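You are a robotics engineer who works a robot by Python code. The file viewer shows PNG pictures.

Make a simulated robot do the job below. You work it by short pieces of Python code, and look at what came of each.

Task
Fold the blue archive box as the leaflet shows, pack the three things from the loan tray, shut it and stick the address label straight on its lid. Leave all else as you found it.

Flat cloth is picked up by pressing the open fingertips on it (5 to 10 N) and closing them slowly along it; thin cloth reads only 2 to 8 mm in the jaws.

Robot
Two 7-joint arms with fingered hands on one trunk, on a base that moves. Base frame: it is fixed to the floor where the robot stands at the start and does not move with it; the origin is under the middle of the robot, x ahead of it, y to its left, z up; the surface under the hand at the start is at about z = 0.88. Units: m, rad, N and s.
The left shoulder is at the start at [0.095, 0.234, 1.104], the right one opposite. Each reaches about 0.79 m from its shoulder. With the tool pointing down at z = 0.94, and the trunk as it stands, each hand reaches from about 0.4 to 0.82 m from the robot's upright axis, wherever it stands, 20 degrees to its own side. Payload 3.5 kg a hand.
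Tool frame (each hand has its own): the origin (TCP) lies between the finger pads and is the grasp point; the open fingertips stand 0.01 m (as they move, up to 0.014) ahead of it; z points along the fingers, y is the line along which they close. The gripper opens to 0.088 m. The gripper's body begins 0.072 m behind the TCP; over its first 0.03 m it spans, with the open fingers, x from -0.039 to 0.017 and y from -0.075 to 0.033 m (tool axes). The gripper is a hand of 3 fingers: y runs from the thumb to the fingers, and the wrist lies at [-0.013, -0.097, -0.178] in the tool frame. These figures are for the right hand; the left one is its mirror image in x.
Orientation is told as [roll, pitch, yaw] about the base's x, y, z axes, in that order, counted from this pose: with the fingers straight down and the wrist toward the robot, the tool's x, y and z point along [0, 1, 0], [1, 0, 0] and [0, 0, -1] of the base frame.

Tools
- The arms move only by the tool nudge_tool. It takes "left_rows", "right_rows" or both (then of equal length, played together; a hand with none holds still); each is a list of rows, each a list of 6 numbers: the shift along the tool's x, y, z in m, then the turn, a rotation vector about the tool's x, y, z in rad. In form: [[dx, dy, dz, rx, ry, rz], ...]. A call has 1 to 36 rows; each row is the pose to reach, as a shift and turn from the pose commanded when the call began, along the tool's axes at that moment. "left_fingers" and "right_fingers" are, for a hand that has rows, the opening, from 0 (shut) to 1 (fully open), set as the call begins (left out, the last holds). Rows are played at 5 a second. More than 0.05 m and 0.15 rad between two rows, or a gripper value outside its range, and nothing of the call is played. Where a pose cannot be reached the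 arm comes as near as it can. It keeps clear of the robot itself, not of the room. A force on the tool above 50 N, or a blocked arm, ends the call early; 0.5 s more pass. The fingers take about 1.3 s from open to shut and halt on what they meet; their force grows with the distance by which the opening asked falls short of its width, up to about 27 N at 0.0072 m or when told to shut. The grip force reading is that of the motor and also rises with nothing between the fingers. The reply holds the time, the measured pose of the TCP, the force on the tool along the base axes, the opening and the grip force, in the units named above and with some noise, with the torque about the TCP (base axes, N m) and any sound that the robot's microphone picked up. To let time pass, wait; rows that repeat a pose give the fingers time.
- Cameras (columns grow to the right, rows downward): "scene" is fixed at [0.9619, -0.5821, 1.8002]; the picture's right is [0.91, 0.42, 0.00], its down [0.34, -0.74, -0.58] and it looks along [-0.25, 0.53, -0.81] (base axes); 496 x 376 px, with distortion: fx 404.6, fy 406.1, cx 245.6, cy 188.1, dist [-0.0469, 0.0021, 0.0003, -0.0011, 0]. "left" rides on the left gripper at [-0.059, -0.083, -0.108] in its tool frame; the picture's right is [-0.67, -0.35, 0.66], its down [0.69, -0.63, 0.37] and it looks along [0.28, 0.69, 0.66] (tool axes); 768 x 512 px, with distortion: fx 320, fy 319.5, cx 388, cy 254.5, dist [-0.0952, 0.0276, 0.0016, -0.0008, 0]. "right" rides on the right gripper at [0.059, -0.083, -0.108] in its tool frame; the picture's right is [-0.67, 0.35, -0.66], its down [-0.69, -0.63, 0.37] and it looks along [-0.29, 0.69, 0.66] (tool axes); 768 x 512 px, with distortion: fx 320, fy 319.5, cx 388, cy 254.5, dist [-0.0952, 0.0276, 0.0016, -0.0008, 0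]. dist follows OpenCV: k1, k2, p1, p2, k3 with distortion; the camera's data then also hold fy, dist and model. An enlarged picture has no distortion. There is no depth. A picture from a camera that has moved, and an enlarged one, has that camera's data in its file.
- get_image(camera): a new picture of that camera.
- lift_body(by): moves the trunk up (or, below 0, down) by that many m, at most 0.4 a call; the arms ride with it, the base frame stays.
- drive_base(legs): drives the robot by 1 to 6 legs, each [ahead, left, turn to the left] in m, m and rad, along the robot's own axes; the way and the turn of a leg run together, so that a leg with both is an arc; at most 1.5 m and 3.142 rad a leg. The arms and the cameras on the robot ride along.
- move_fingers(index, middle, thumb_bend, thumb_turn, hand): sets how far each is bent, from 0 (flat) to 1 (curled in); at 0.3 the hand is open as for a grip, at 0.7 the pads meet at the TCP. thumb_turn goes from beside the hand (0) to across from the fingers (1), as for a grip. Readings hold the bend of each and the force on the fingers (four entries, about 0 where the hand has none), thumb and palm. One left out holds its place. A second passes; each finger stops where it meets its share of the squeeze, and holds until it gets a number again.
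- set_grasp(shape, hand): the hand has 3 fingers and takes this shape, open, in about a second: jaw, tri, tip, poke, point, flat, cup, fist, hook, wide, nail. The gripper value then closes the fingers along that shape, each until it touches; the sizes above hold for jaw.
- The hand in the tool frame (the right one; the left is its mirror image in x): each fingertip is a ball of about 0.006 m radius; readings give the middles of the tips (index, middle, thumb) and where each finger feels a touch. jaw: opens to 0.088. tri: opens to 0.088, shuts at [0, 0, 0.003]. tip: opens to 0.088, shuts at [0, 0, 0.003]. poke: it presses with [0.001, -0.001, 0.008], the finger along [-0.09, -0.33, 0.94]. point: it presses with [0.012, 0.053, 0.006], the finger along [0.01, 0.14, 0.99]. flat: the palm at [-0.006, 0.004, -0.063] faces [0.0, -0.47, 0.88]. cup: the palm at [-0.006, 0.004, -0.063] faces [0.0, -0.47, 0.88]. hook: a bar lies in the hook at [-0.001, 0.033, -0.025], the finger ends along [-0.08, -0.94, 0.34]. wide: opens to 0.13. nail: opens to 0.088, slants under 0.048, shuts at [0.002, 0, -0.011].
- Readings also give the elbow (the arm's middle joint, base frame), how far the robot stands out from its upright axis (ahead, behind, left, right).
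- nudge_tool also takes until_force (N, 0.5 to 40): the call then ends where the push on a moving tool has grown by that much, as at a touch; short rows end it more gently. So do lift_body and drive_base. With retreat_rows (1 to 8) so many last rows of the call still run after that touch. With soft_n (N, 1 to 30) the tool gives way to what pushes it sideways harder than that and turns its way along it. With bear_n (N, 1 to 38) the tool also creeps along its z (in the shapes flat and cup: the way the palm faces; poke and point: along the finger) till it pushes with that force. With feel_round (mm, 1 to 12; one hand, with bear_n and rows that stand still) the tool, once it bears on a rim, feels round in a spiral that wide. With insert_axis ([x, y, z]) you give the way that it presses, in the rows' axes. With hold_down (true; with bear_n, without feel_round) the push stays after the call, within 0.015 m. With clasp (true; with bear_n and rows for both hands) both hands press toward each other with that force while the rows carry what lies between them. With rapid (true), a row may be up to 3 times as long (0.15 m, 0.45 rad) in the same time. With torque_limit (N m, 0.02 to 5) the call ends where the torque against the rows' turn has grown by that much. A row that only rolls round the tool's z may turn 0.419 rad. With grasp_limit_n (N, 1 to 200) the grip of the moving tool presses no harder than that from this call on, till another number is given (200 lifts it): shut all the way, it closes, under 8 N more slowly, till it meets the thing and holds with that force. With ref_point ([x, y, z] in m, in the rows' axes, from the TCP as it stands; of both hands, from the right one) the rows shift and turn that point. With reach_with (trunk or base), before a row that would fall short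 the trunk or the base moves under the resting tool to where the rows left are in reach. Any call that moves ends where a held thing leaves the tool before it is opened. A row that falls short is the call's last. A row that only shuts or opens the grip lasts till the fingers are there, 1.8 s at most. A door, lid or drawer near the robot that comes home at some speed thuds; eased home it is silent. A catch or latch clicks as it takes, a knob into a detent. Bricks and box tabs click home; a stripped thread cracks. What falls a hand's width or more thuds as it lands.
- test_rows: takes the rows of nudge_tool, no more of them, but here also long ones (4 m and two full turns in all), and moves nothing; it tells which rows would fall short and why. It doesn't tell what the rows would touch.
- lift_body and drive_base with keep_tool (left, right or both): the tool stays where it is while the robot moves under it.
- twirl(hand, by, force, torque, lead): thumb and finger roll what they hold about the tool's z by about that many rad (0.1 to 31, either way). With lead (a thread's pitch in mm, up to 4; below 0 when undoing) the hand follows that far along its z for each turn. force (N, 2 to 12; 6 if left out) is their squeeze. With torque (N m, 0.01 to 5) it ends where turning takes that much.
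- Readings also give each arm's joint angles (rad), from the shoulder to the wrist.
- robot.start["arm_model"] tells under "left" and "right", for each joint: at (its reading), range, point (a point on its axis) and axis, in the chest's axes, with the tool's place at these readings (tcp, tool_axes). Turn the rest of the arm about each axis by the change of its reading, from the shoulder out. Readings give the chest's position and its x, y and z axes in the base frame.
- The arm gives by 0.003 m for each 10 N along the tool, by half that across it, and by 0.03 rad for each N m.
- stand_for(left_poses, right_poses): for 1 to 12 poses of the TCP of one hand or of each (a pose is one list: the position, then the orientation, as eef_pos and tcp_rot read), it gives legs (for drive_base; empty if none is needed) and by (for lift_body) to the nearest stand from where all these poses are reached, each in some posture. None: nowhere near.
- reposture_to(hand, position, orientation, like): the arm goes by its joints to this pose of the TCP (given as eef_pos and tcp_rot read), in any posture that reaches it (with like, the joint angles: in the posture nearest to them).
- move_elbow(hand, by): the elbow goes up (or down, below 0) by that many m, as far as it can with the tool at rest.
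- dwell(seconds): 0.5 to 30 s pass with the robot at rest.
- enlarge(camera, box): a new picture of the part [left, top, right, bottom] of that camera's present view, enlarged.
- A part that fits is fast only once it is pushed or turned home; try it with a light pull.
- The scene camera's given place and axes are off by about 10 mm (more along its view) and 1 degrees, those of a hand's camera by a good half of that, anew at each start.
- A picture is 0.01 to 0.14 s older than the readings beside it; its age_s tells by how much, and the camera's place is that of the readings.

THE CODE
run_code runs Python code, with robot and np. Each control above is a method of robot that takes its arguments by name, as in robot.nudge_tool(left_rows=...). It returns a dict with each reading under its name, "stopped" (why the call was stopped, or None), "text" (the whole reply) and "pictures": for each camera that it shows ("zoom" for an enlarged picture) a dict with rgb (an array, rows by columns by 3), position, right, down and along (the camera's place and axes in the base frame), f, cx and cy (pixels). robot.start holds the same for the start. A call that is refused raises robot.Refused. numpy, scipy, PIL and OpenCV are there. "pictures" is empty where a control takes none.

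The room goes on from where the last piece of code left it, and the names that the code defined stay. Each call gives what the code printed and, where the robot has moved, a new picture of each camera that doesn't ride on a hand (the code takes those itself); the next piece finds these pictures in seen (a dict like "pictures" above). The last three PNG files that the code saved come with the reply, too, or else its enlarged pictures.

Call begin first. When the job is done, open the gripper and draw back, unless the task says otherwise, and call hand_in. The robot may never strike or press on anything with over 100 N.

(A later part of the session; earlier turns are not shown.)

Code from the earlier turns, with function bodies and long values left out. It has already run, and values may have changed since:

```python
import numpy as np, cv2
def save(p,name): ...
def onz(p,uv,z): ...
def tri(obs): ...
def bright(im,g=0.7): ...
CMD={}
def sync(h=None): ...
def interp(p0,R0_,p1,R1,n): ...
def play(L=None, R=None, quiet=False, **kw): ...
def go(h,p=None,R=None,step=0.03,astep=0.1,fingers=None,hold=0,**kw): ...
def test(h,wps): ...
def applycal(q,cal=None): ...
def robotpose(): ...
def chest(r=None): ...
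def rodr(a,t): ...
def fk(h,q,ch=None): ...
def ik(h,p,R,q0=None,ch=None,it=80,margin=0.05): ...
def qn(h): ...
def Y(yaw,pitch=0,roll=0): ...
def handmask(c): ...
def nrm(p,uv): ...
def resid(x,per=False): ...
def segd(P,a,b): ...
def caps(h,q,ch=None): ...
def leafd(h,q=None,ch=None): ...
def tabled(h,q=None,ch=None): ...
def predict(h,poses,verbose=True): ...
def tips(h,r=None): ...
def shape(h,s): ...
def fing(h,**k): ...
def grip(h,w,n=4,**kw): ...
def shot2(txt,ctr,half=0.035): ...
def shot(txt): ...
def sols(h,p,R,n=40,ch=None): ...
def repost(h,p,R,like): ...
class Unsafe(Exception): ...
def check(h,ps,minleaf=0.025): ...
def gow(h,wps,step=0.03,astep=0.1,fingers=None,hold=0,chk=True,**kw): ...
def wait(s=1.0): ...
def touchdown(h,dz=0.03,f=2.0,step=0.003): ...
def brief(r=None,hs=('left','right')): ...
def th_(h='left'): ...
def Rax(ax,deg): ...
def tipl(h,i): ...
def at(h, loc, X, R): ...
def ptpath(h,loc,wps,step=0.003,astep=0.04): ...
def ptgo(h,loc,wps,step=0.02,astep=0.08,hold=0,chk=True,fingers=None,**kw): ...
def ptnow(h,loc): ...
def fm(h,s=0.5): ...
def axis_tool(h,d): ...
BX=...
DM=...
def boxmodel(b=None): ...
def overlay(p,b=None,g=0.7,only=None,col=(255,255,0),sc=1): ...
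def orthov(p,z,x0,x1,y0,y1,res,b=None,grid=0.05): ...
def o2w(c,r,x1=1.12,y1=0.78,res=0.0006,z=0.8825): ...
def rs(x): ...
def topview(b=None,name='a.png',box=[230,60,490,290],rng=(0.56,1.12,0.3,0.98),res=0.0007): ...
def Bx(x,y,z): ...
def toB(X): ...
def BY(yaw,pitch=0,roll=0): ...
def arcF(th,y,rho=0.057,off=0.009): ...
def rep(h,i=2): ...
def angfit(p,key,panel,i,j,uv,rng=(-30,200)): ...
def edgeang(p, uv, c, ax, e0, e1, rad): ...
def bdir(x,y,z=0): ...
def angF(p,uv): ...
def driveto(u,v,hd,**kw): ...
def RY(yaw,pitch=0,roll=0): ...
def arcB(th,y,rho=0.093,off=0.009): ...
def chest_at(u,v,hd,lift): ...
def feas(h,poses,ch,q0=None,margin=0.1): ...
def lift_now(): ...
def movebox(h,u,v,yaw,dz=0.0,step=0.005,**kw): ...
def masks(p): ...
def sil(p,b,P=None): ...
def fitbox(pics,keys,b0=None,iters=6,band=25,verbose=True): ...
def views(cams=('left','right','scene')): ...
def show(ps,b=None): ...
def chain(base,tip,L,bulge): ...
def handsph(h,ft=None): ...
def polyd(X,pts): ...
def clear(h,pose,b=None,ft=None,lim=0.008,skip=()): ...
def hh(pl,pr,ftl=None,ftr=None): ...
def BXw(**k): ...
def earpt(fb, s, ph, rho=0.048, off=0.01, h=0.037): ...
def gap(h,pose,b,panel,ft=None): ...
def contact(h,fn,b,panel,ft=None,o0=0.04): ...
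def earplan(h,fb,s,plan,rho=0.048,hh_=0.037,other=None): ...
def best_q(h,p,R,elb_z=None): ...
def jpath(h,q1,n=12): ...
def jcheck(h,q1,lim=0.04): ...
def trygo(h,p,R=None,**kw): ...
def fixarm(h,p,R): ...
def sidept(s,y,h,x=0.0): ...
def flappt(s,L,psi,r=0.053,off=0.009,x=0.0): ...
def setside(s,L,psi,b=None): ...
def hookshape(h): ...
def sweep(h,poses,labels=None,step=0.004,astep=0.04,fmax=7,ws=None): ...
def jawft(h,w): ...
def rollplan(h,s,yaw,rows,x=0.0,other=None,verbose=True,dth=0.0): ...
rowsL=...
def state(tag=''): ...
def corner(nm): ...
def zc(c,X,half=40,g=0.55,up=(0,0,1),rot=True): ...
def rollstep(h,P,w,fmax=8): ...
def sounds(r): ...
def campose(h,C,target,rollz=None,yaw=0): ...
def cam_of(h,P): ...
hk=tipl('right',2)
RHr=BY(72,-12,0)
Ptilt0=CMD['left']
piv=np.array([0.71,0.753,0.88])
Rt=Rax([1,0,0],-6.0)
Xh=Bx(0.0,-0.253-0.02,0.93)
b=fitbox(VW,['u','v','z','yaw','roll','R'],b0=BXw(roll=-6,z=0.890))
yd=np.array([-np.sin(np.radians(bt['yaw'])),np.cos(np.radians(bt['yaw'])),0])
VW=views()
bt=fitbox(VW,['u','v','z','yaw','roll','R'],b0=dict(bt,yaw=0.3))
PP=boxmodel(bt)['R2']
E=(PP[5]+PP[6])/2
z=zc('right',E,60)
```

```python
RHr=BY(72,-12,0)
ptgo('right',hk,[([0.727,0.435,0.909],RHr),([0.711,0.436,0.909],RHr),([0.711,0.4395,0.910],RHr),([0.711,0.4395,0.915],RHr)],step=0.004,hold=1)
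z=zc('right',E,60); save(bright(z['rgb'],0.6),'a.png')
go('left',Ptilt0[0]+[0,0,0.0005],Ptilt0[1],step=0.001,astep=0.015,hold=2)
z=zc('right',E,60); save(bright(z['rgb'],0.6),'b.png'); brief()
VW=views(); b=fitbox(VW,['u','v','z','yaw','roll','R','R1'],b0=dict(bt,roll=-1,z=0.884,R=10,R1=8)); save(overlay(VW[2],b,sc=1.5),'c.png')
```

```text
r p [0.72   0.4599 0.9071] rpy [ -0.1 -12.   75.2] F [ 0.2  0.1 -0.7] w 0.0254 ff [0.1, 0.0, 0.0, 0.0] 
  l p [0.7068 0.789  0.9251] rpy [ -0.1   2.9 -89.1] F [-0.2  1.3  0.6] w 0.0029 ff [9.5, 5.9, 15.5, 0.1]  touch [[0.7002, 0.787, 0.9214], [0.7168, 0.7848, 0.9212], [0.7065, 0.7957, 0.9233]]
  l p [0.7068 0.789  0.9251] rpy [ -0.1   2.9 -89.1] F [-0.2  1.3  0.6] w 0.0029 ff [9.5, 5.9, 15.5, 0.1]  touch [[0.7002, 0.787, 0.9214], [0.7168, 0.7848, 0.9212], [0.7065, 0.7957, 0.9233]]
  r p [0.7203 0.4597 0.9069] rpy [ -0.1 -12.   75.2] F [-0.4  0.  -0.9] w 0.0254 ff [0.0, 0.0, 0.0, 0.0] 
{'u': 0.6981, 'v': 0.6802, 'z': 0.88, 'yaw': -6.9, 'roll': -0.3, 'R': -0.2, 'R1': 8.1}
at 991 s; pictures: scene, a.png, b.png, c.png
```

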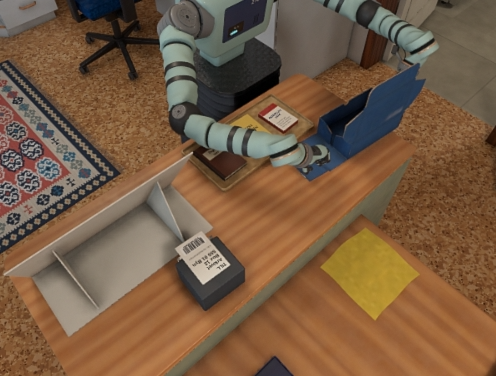

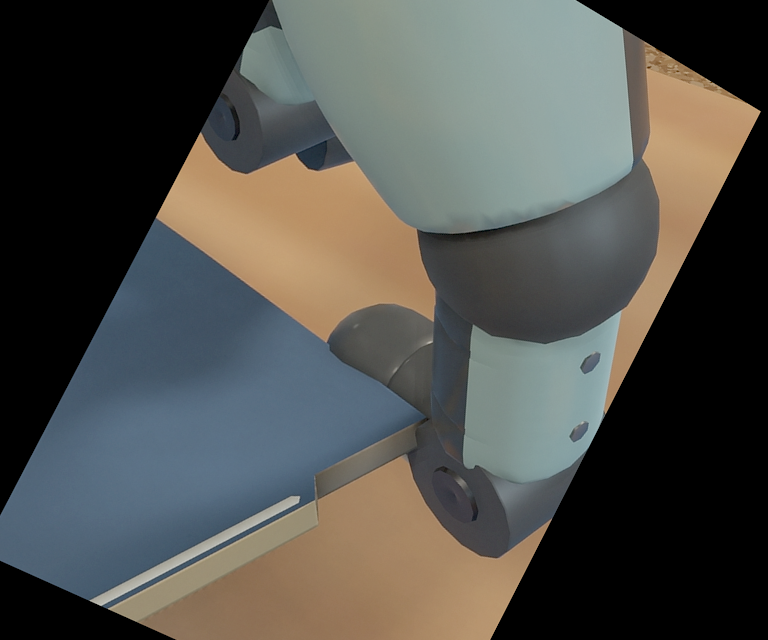

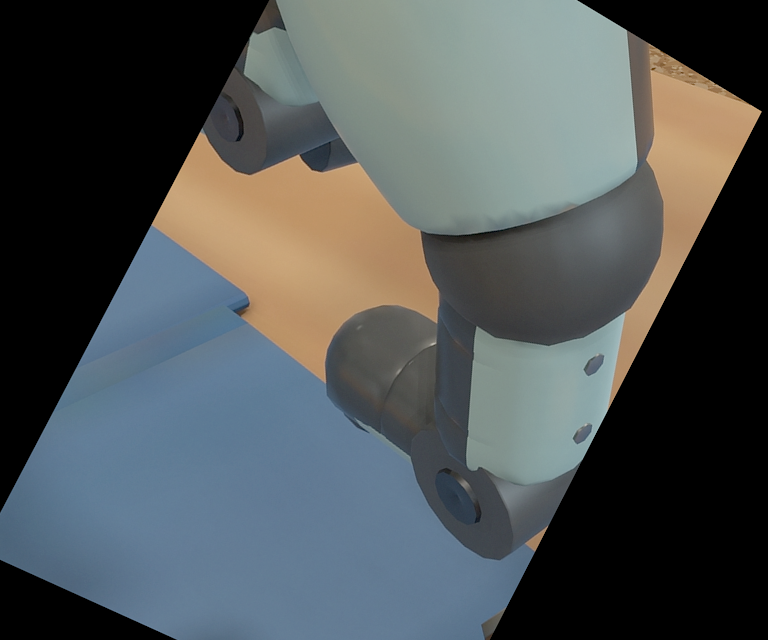

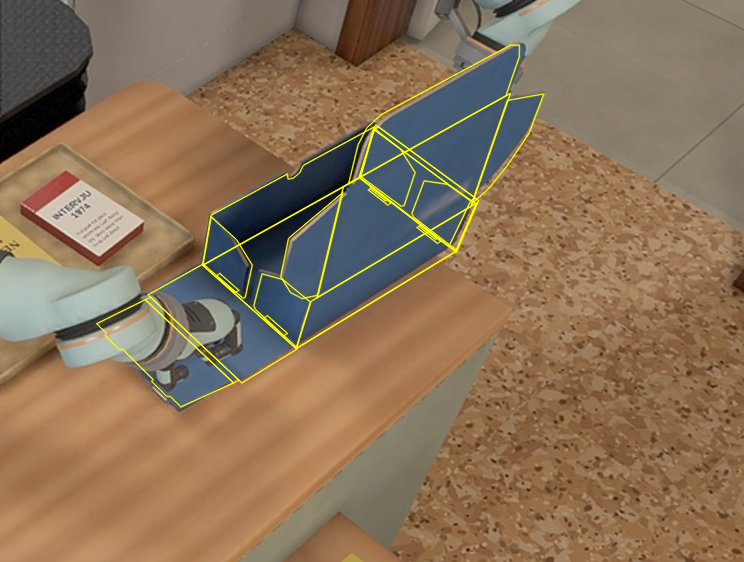

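```python
ptgo('right',hk,[([0.711,0.43,0.95],RHr),([0.711,0.38,0.99],RHr)],step=0.015,quiet=True)
z=zc('right',[0.61,0.46,0.885],90); save(bright(z['rgb'],0.6),'a.png')
VW=views(); b=fitbox(VW,['u','v','yaw','R','R1'],b0=BXw(u=0.698,v=0.68,yaw=-7)); save(overlay(VW[2],b,sc=1.5),'c.png')
```

```text
{'u': 0.6979, 'v': 0.6821, 'yaw': -6.3, 'R': -0.2, 'R1': 0.2}
at 994 s; pictures: scene, a.png, c.png
```

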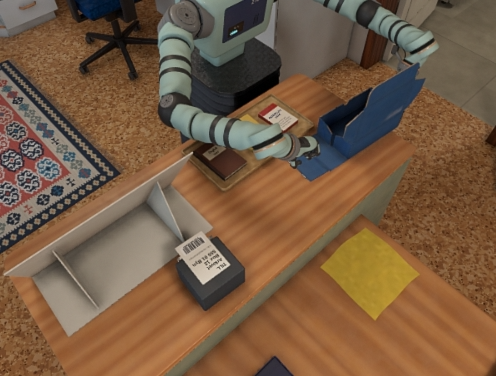

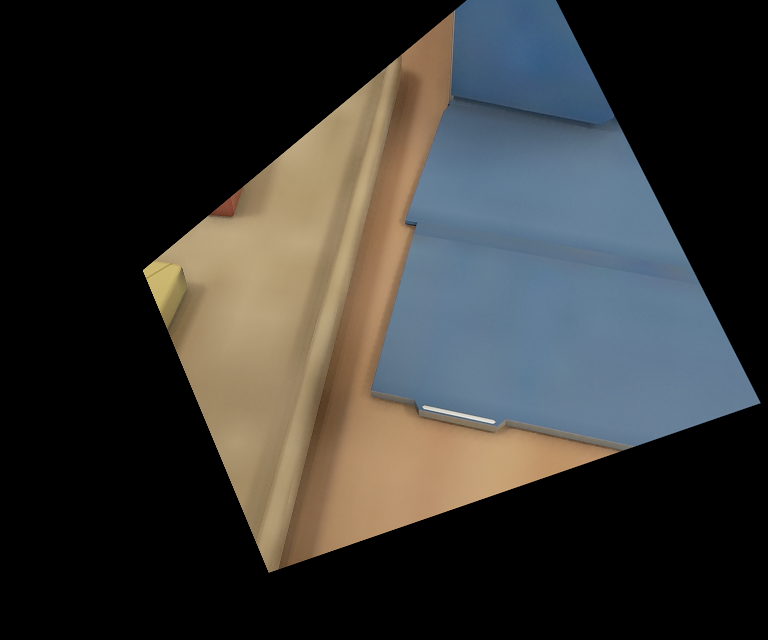

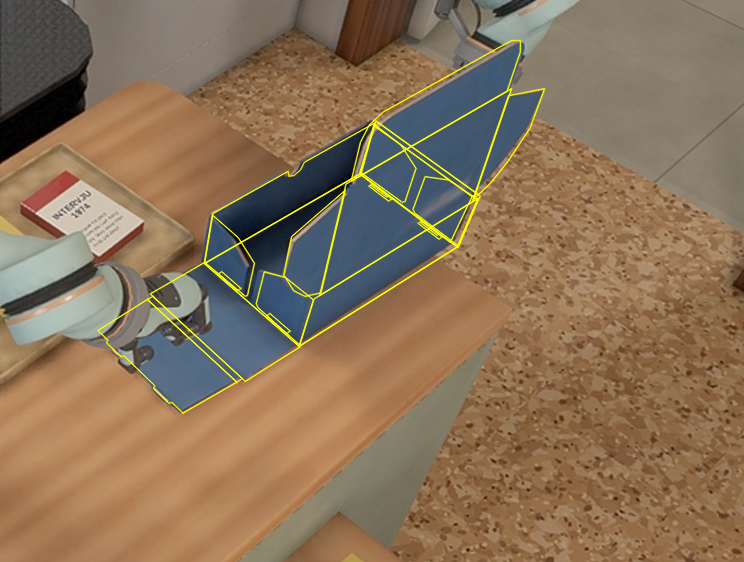

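```python
BX.update(u=b['u'],v=b['v'],yaw=b['yaw'])
Rz=Rax([0,0,1],8); Ptilt0=(Ptilt0[0]+[0.003,0,0],Rz@Ptilt0[1])
go('left',Ptilt0[0],Ptilt0[1],step=0.002,astep=0.02,hold=2,fingers=0.0,grasp_limit_n=8)
go('left',piv+Rt@(Ptilt0[0]-piv)+[0,0,-0.001],Rt@Ptilt0[1],step=0.001,astep=0.015,hold=2)
for i in range(3):
    VW=views(); bt=fitbox(VW,['u','v','z','yaw','roll'],b0=dict(bt,yaw=bt['yaw'] if i else 2,R=2),iters=5)
    if i<2: wait(2.5)
show(VW,bt)
```

```text
l p [0.7095 0.7882 0.924 ] rpy [ -0.1   2.8 -81.5] F [-0.8 -0.2  0.1] w 0.0024 ff [5.3, 3.0, 8.2, 0.1]  touch [[0.7047, 0.7865, 0.9199], [0.7189, 0.7881, 0.9211], [0.706, 0.7952, 0.9212]]
  l p [0.7092 0.7944 0.9199] rpy [ -0.9  -3.  -80.8] F [-0.5  1.2  2.1] w 0.0031 ff [5.8, 2.9, 8.7, 0.0]  touch [[0.7051, 0.7913, 0.9168], [0.7195, 0.7945, 0.9168], [0.7069, 0.801, 0.9172]]
{'u': 0.7279, 'v': 0.6856, 'z': 0.8902, 'yaw': 8.4, 'roll': -6.8}
{'u': 0.7279, 'v': 0.6831, 'z': 0.8891, 'yaw': 7.9, 'roll': -6.8}
{'u': 0.7279, 'v': 0.6831, 'z': 0.8888, 'yaw': 7.8, 'roll': -6.7}
at 1002 s; pictures: scene, a.png, b.png, c.png
```

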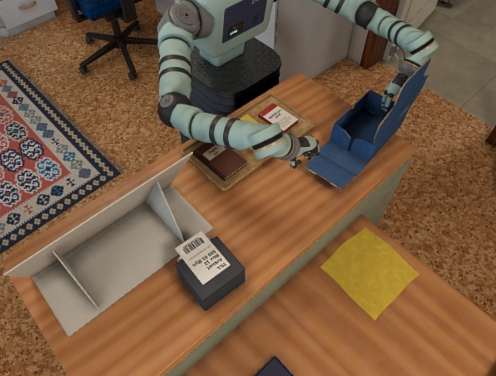

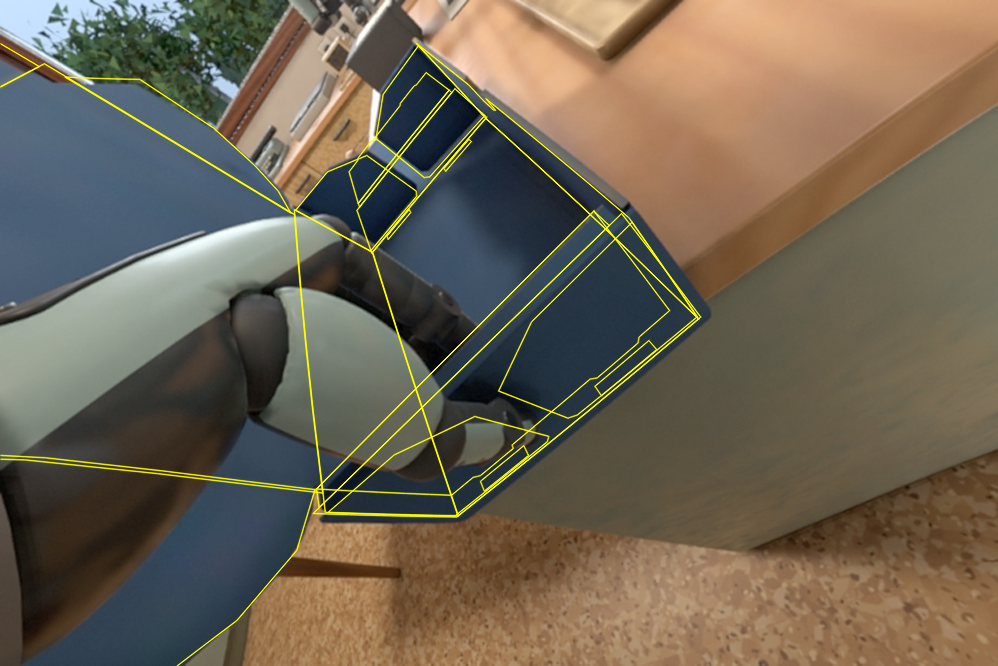

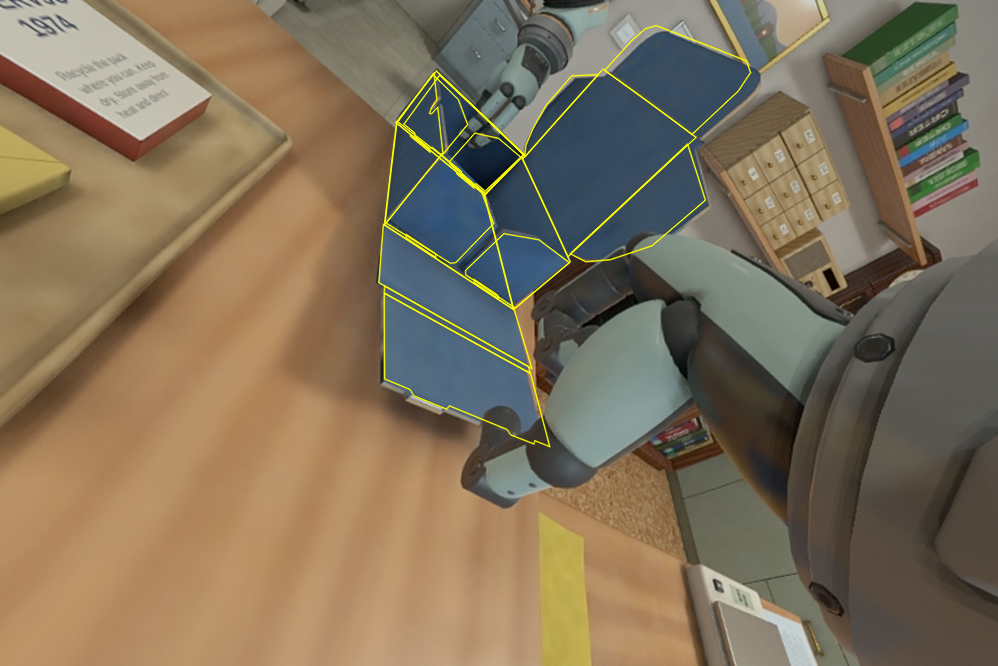

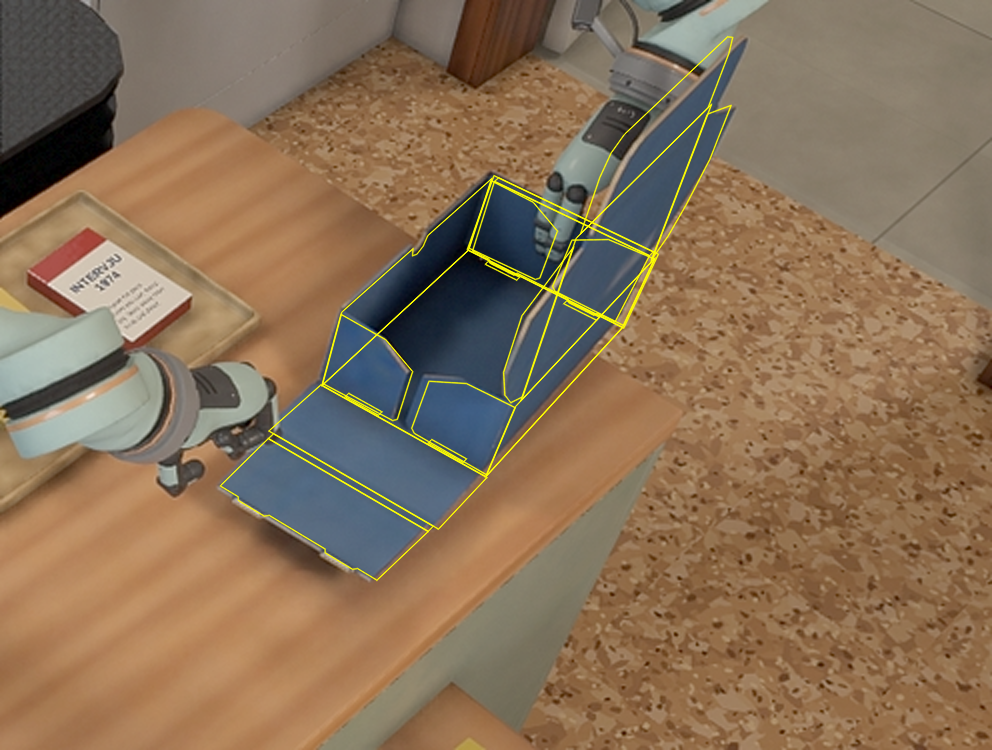

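```python
Rz=Rax([0,0,1],-7); Ptilt0=(Ptilt0[0],Rz@Ptilt0[1])
go('left',piv+Rt@(Ptilt0[0]-piv)+[0,0,-0.001],Rt@Ptilt0[1],step=0.001,astep=0.015,hold=2); wait(2)
RHr=BY(80-BX['yaw'],-12,0)
za=zc('right',[0.72,0.43,0.924],90)
ptgo('right',hk,[([0.715,0.405,0.95],RHr),([0.715,0.410,0.908],RHr)],step=0.012,quiet=True)
zb=zc('right',[0.71,0.43,0.924],90)
save(bright(za['rgb'],0.6),'a.png'); save(bright(zb['rgb'],0.6),'b.png')
VW=views(); bt=fitbox(VW,['u','v','z','yaw','roll'],b0=dict(bt,yaw=1,u=0.715),iters=5)
PP=boxmodel(bt)['R2']; E=(PP[5]+PP[6])/2; print('edge mid top',np.round(E,4)); print(np.round(PP,4))
```

```text
l p [0.7097 0.7945 0.9199] rpy [ -0.3  -2.9 -88. ] F [0.2 0.3 3. ] w 0.0035 ff [7.0, 1.5, 8.4, 0.1]  touch [[0.7046, 0.7912, 0.916], [0.7176, 0.7927, 0.9157], [0.7098, 0.8011, 0.9173]]
{'u': 0.7273, 'v': 0.6826, 'z': 0.8891, 'yaw': 6.6, 'roll': -6.0}
edge mid top [0.7562 0.4333 0.9205]
[[0.685  0.4894 0.9115]
 [0.6948 0.4262 0.9205]
 [0.7095 0.4279 0.9205]
 [0.7118 0.4252 0.921 ]
 [0.7327 0.4276 0.921 ]
 [0.7343 0.4308 0.9205]
 [0.778  0.4358 0.9205]
 [0.7804 0.4331 0.921 ]
 [0.8012 0.4355 0.921 ]
 [0.8029 0.4387 0.9205]
 [0.8175 0.4404 0.9205]
 [0.8127 0.5041 0.9115]]
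at 1009 s; pictures: scene, a.png, b.png
```

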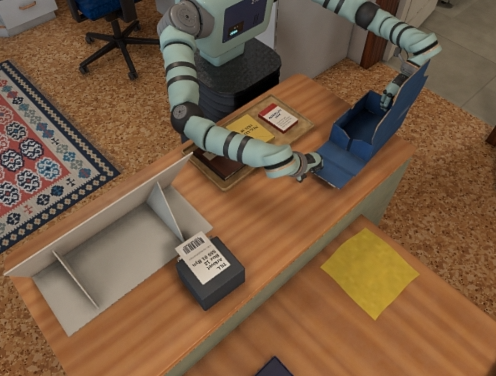

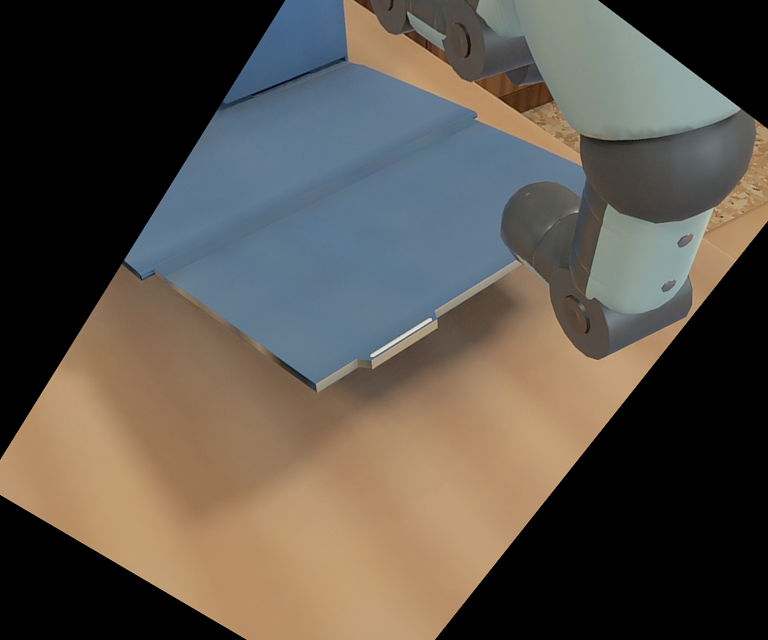

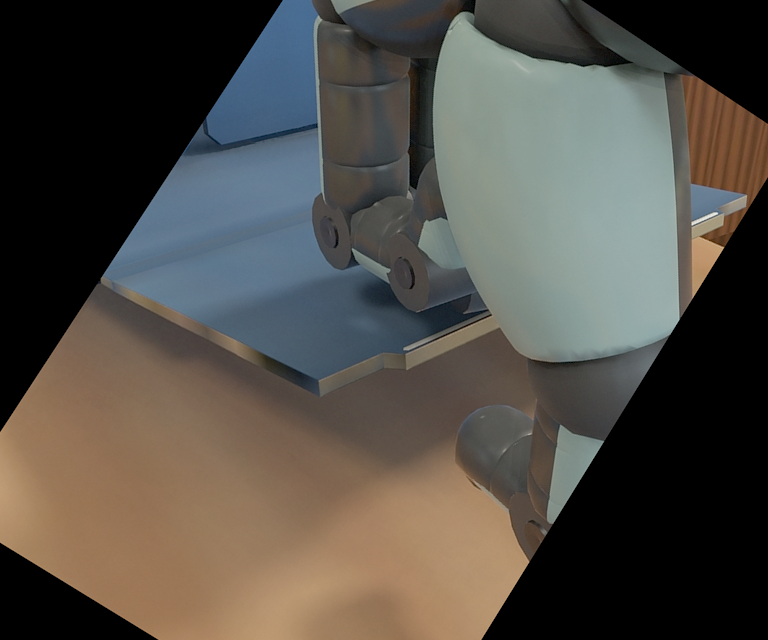

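```python
Xc,e=tri([(za,(317,385)),(zb,(319,381))]); print(np.round(Xc,4),e)
Xt,e=tri([(za,(372,361)),(zb,(406,357))]); print(np.round(Xt,4),e)
Xb=onz(zb,(746,196),Xc[2])[0]; print(np.round(Xb,4),np.linalg.norm(Xb-Xc))
```

```text
[0.6957 0.4239 0.921 ] [4.4, 7.0]
[0.7116 0.4245 0.9193] [3.8, 5.9]
[0.8099 0.4368 0.921 ] 0.11491560507791025
at 1009 s; pictures: none, as the robot has not moved
```

```python
yd=np.array([-np.sin(np.radians(6.5)),np.cos(np.radians(6.5)),0]); xd=np.array([yd[1],-yd[0],0])
E=Xc+0.058*xd; print(E)
RHr=Y(84,-12,0)
sync('right')
ptgo('right',hk,[(E-0.02*yd+[0,0,-0.013],RHr),(E+0.0055*yd+[0,0,-0.013],RHr)],step=0.006,hold=1)
z=zc('right',E,60); save(bright(z['rgb'],0.6),'a.png')
ptgo('right',hk,[(E+0.0055*yd+[0,0,-0.006],RHr)],step=0.003,hold=1)
z=zc('right',E,60); save(bright(z['rgb'],0.6),'b.png')
print(np.round(tips('right')[2]-E,4))
```

```text
[0.75336986 0.43051325 0.92098024]
  r p [0.7586 0.4602 0.9027] rpy [  0.1 -11.9  84.1] F [-0.  -0.2 -0.6] w 0.0254 ff [0.1, 0.0, 0.2, 0.0] 
  r p [0.7588 0.4588 0.9088] rpy [  0.1 -12.   84.1] F [ 0.2 -0.5  0.1] w 0.0257 ff [0.1, 0.1, 0.3, 0.1] 
[ 0.0016  0.0041 -0.0058]
at 1012 s; pictures: scene, a.png, b.png
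```

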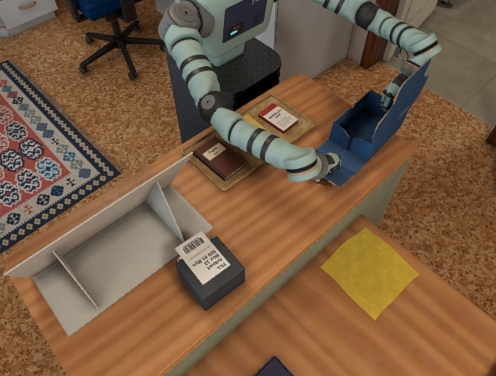

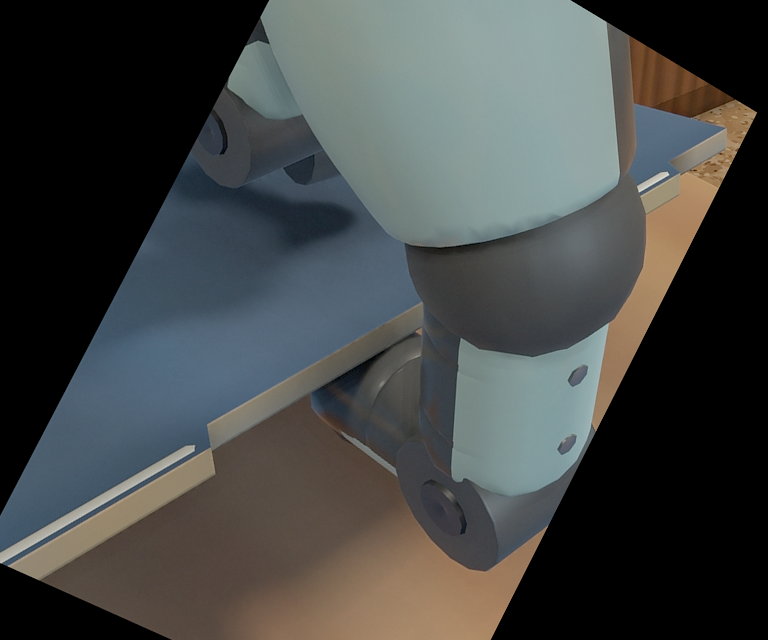

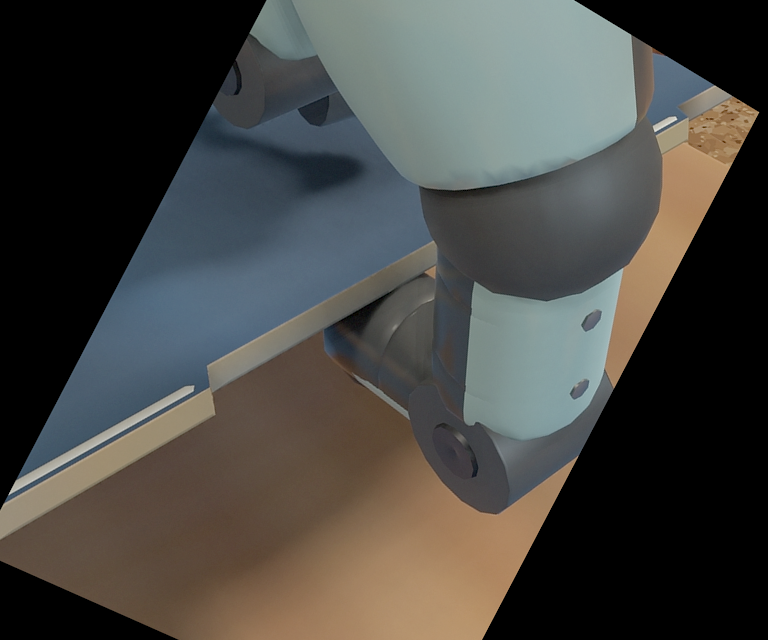

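```python
T1=tips('right')[2]; T2=np.r_[(T1+0.002*yd)[:2],0.897]
n=10
PR=interp(*CMD['right'],CMD['right'][0]+(T2-T1),CMD['right'][1],n)
PL=interp(*CMD['left'],Ptilt0[0]+[0,0,0.0005],Ptilt0[1],n)
play(L=PL+[PL[-1]],R=PR+[PR[-1]])
z=zc('right',T2+[0,0,0.008],60); save(bright(z['rgb'],0.6),'a.png')
VW=views(); b=fitbox(VW,['u','v','yaw','R','R1'],b0=BXw(u=0.727,v=0.682,yaw=6.5,R=6,R1=5)); save(overlay(VW[2],b,sc=1.5),'c.png')
```

```text
l p [0.7101 0.7906 0.9243] rpy [ -0.1   2.5 -87.8] F [-0.   0.3  0.7] w 0.0039 ff [6.8, 1.6, 8.5, 0.0]  touch [[0.705, 0.7867, 0.9198], [0.7193, 0.7883, 0.9216], [0.7108, 0.7977, 0.9224]]
  r p [0.7593 0.4611 0.8914] rpy [  0.1 -12.   84.1] F [-0.1  0.9  0. ] w 0.0257 ff [0.1, 0.0, 0.4, 0.1]  touch [None, None, [0.756, 0.438, 0.9046]]
{'u': 0.7273, 'v': 0.6803, 'yaw': 6.3, 'R': 6.2, 'R1': 9.8}
at 1015 s; pictures: scene, a.png, c.png
```

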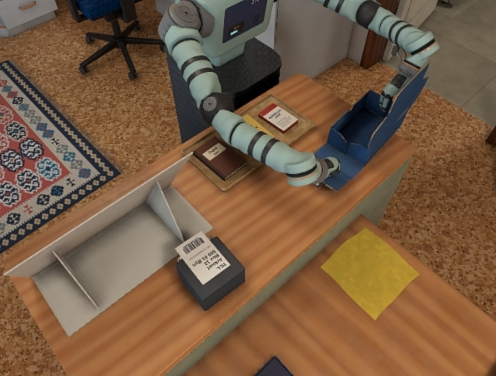

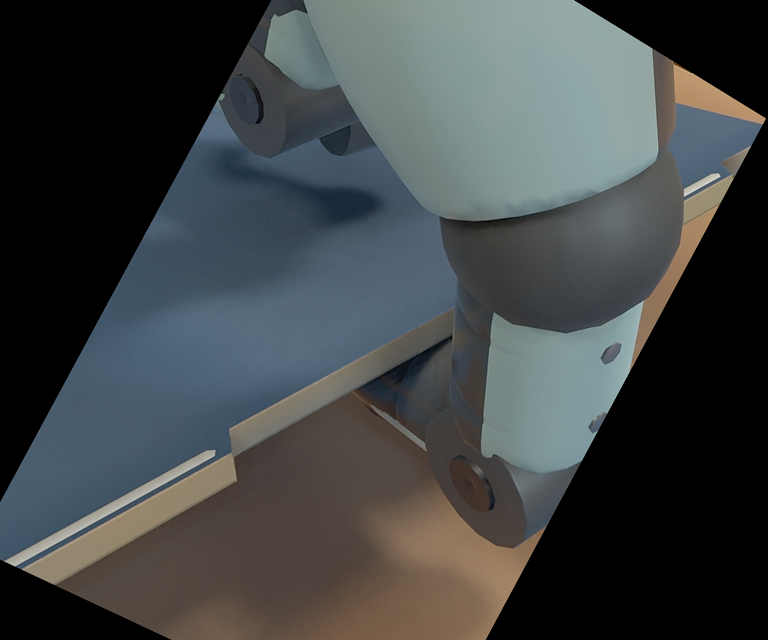

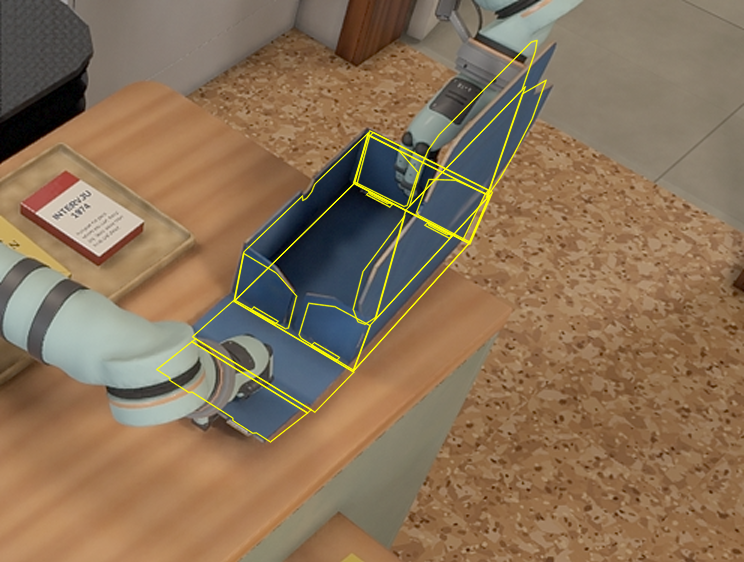

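```python
BX.update(u=b['u'],v=b['v'],yaw=b['yaw'],lid=-1)
ftL=jawft('left',0.35)
psR,wsR=rollplan('right',-1,80,rowsL,verbose=False)
for yy in (0.0,0.015):
 for hy,pit,rl in ((-40,0,0),(-55,0,0),(-70,0,0),(-70,-10,0),(-60,-10,5)):
    P=(Bx(-0.005,yy,0.893),BY(hy,pit,rl))
    print(yy,hy,pit,rl,clear('left',P,None,ftL,lim=0.012,skip=('base',)),min(hh(P,Q,ftL,jawft('right',w)) for Q,w in zip(psR,wsR)),min([99]+[v[1] for L_,psi,_,_ in rowsL for k,v in clear('left',P,setside(-1,L_,psi),ftL,lim=0.05).items() if k in('R','R1','R2')]),test('left',[P])[:20])
```

```text
0.0 -40 0 0 {'table': ('idx2', 4)} (10, 'idx0', 'mid0') 7 every row is in reac
0.0 -55 0 0 {'table': ('idx2', 4)} (5, 'idx0', 'mid0') 4 every row is in reac
0.0 -70 0 0 {'table': ('idx2', 4)} (4, 'idx0', 'mid1') 1 every row is in reac
0.0 -70 -10 0 {'table': ('th2', 1)} (12, 'idx0', 'idx1') 8 every row is in reac
0.0 -60 -10 5 {'table': ('th2', 1)} (11, 'idx0', 'idx1') 7 every row is in reac
0.015 -40 0 0 {'table': ('idx2', 4)} (25, 'idx0', 'mid0') 21 every row is in reac
0.015 -55 0 0 {'table': ('idx2', 4)} (20, 'idx0', 'mid0') 18 every row is in reac
0.015 -70 0 0 {'table': ('idx2', 4)} (18, 'idx0', 'mid1') 15 every row is in reac
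0.015 -70 -10 0 {'table': ('th2', 1)} (26, 'idx0', 'mid1') 21 every row is in reac
0.015 -60 -10 5 {'table': ('th2', 1)} (25, 'idx0', 'mid1') 21 every row is in reac
at 1015 s; pictures: scene
```

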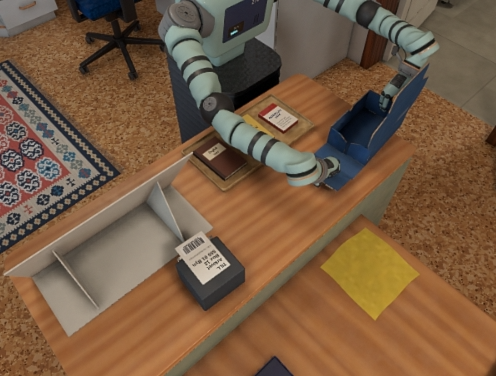

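```python
grip('left',0.35,n=6,quiet=True)
Ph=(Bx(-0.005,0.012,0.893),BY(-50,0,0))
gow('left',[(CMD['left'][0]+[0,0,0.05],None),(np.r_[Ph[0][:2],0.975]+[0,0.02,0],BY(-65,0,0)),(Ph[0]+[0,0,0.03],Ph[1])],step=0.015,quiet=True)
sync('left'); go('left',Ph[0]+[0,0,0.018],Ph[1],step=0.005,quiet=True)
touchdown('left',dz=0.025,f=4.0)
r=play(L=[CMD['left']]*8,bear_n=15,hold_down=True)
z=zc('right',T2+[0,0,0.008],60); save(bright(z['rgb'],0.6),'a.png')
VW=views(); b=fitbox(VW,['u','v','yaw','R','R1','lid'],b0=BXw(R=6,R1=8)); save(overlay(VW[2],b,sc=1.5),'c.png'); save(overlay(VW[1],b,sc=1.3),'b.png'); brief()
```

```text
l p [0.7223 0.6904 0.893 ] rpy [  0.3   0.  -44.1] F [-0.2  0.8  1.7] w 0.0312 ff [0.1, 0.1, 0.8, 0.1]  touch [None, None, [0.7022, 0.7061, 0.883]]
  STOPPED: stopped in row 9 (left hand): the force on the tool changed by as much as was asked; the commanded pose now li
  l p [0.7223 0.6899 0.8932] rpy [  0.3   0.1 -44.2] F [-0.7  1.2 17.9] w 0.0297 ff [2.6, 0.5, 14.2, 0.0]  touch [[0.7326, 0.6677, 0.884], [0.7415, 0.6792, 0.8835], [0.7017, 0.7048, 0.8832]]
{'u': 0.725, 'v': 0.6824, 'yaw': 6.3, 'R': 6, 'R1': 9.7, 'lid': -0.0}
  l p [0.7223 0.6899 0.8932] rpy [  0.3   0.1 -44.2] F [-0.7  1.2 17.9] w 0.0297 ff [2.6, 0.5, 14.2, 0.0]  touch [[0.7326, 0.6677, 0.884], [0.7415, 0.6792, 0.8835], [0.7017, 0.7048, 0.8832]]
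  r p [0.7565 0.4615 0.8912] rpy [  0.  -12.   84.1] F [ 0.  -0.5 -0.2] w 0.0257 ff [0.1, 0.0, 0.5, 0.1]  touch [None, None, [0.753, 0.4397, 0.9043]]
at 1026 s; pictures: scene, a.png, c.png, b.png
```

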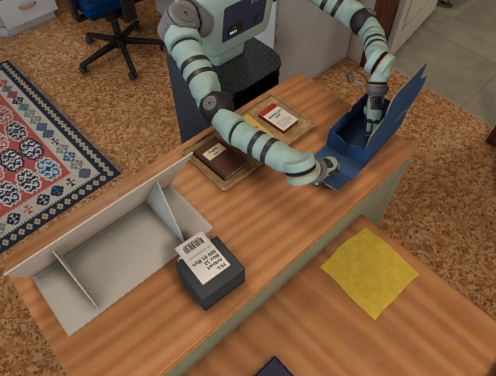

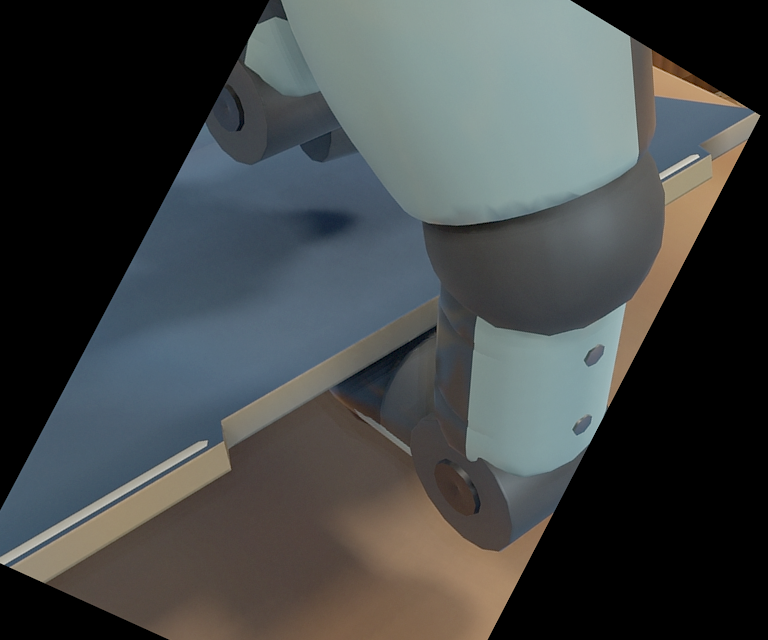

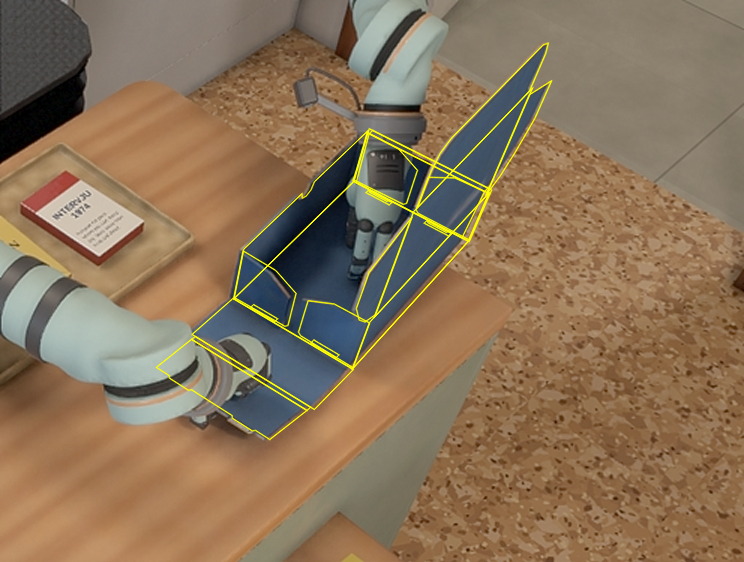

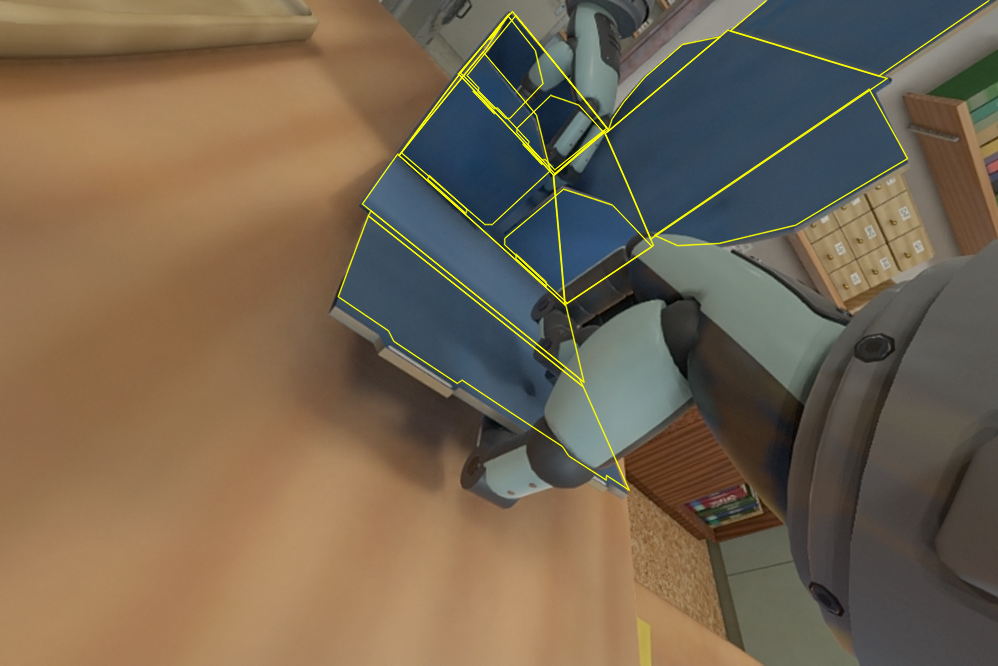

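```python
BX.update(u=b['u'],v=b['v'],yaw=b['yaw'],lid=b['lid']); DM['hI']=0.067
sync('right')
print(np.round(toB(tips('right')[2]),4), np.round(toB(flappt(-1,6,9.7,r=0.060,off=0.010)),4), np.round(toB(flappt(-1,6,6,r=0.060,off=0.010)),4))
planB=[(10,13),(18,18),(27,22),(40,22),(55,22),(70,22),(80,22),(90,24),(90,40)]
RHr=CMD['right'][1]
psB=[at('right',hk,flappt(-1,L_,psi,r=0.059,off=0.010,x=0.002),RHr) for L_,psi in planB]
for (L_,psi),P in zip(planB,psB):
    print((L_,psi),np.round(toB(P[0]+P[1]@hk),4),clear('right',P,setside(-1,L_,psi),lim=0.006),hh(CMD['left'],P))
print(test('right',psB)[:30]); predict('right',psB)
```

```text
[ 5.000e-04 -2.467e-01  8.975e-01] [ 0.     -0.2485  0.8983] [ 0.     -0.2488  0.8942]
(10, 13) [ 0.002  -0.2454  0.9111] {'R2': ('th2', 1)} (168, 'idx0', 'mid0')
(18, 18) [ 0.002  -0.2379  0.9346] {'R2': ('th2', 1)} (162, 'idx0', 'mid0')
(27, 22) [ 0.002  -0.2256  0.9573] {'R2': ('th2', 1)} (151, 'idx0', 'mid0')
(40, 22) [ 0.002  -0.2059  0.9812] {'R2': ('th2', 1)} (137, 'idx0', 'mid0')
(55, 22) [ 0.002  -0.1773  1.0024] {'R2': ('th2', 1)} (118, 'palm', 'mid0')
(70, 22) [ 0.002  -0.1441  1.0155] {'R2': ('th2', 1)} (96, 'palm', 'mid0')
(80, 22) [ 0.002  -0.1206  1.0192] {'R2': ('th2', 1)} (82, 'palm', 'mid0')
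(90, 24) [ 0.002  -0.0947  1.0183] {'R2': ('th2', 1)} (65, 'palm', 'mid0')
(90, 40) [ 0.002  -0.0783  1.0117] {'R2': ('th2', 1)} (51, 'palm', 'mid0')
every row is in reach
right fi
  pred right leaf (0.111, 'fore') table (0.063, 'hand') err 0.0003 q [ 1.49  0.52 -0.73  0.92  2.22 -1.52 -0.44]
at 1026 s; pictures: scene
```

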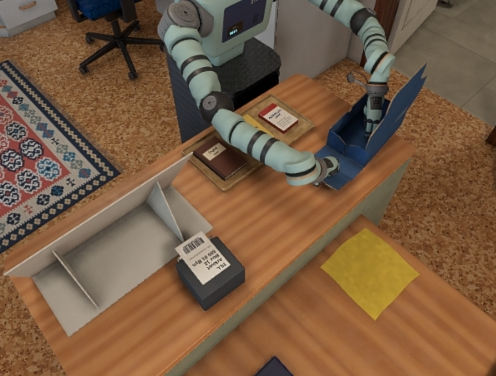

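```python
sweep('right',psB[:5],labels=planB[:5],fmax=6)
VW=views(); b=fitbox(VW,['R','R1'],b0=BXw(R=55,R1=20)); show(VW,b)
```

```text
(10, 13) tcp [ 0.0087 -0.2226  0.9046] F [-0.1 -0.2 -1.7] ff [0.0, 0.0, 0.5, 0.1] w 0.0255 []
(18, 18) tcp [ 0.0103 -0.2151  0.9281] F [ 0.7 -0.2 -0.9] ff [0.0, 0.0, 0.7, 0.0] w 0.0256 []
(27, 22) tcp [ 0.0099 -0.2027  0.951 ] F [ 0.5 -1.5 -0.3] ff [0.1, 0.0, 0.9, 0.0] w 0.0259 []
(40, 22) tcp [ 0.0099 -0.1834  0.9748] F [ 1.  -1.  -0.7] ff [0.0, 0.1, 0.8, 0.0] w 0.026 []
(55, 22) tcp [ 0.0098 -0.1529  0.9949] F [-0.5 -0.1 -0.1] ff [0.0, 0.0, 0.8, 0.1] w 0.0259 []
{'R': 53.2, 'R1': 22.4}
at 1037 s; pictures: scene, a.png, b.png, c.png
```

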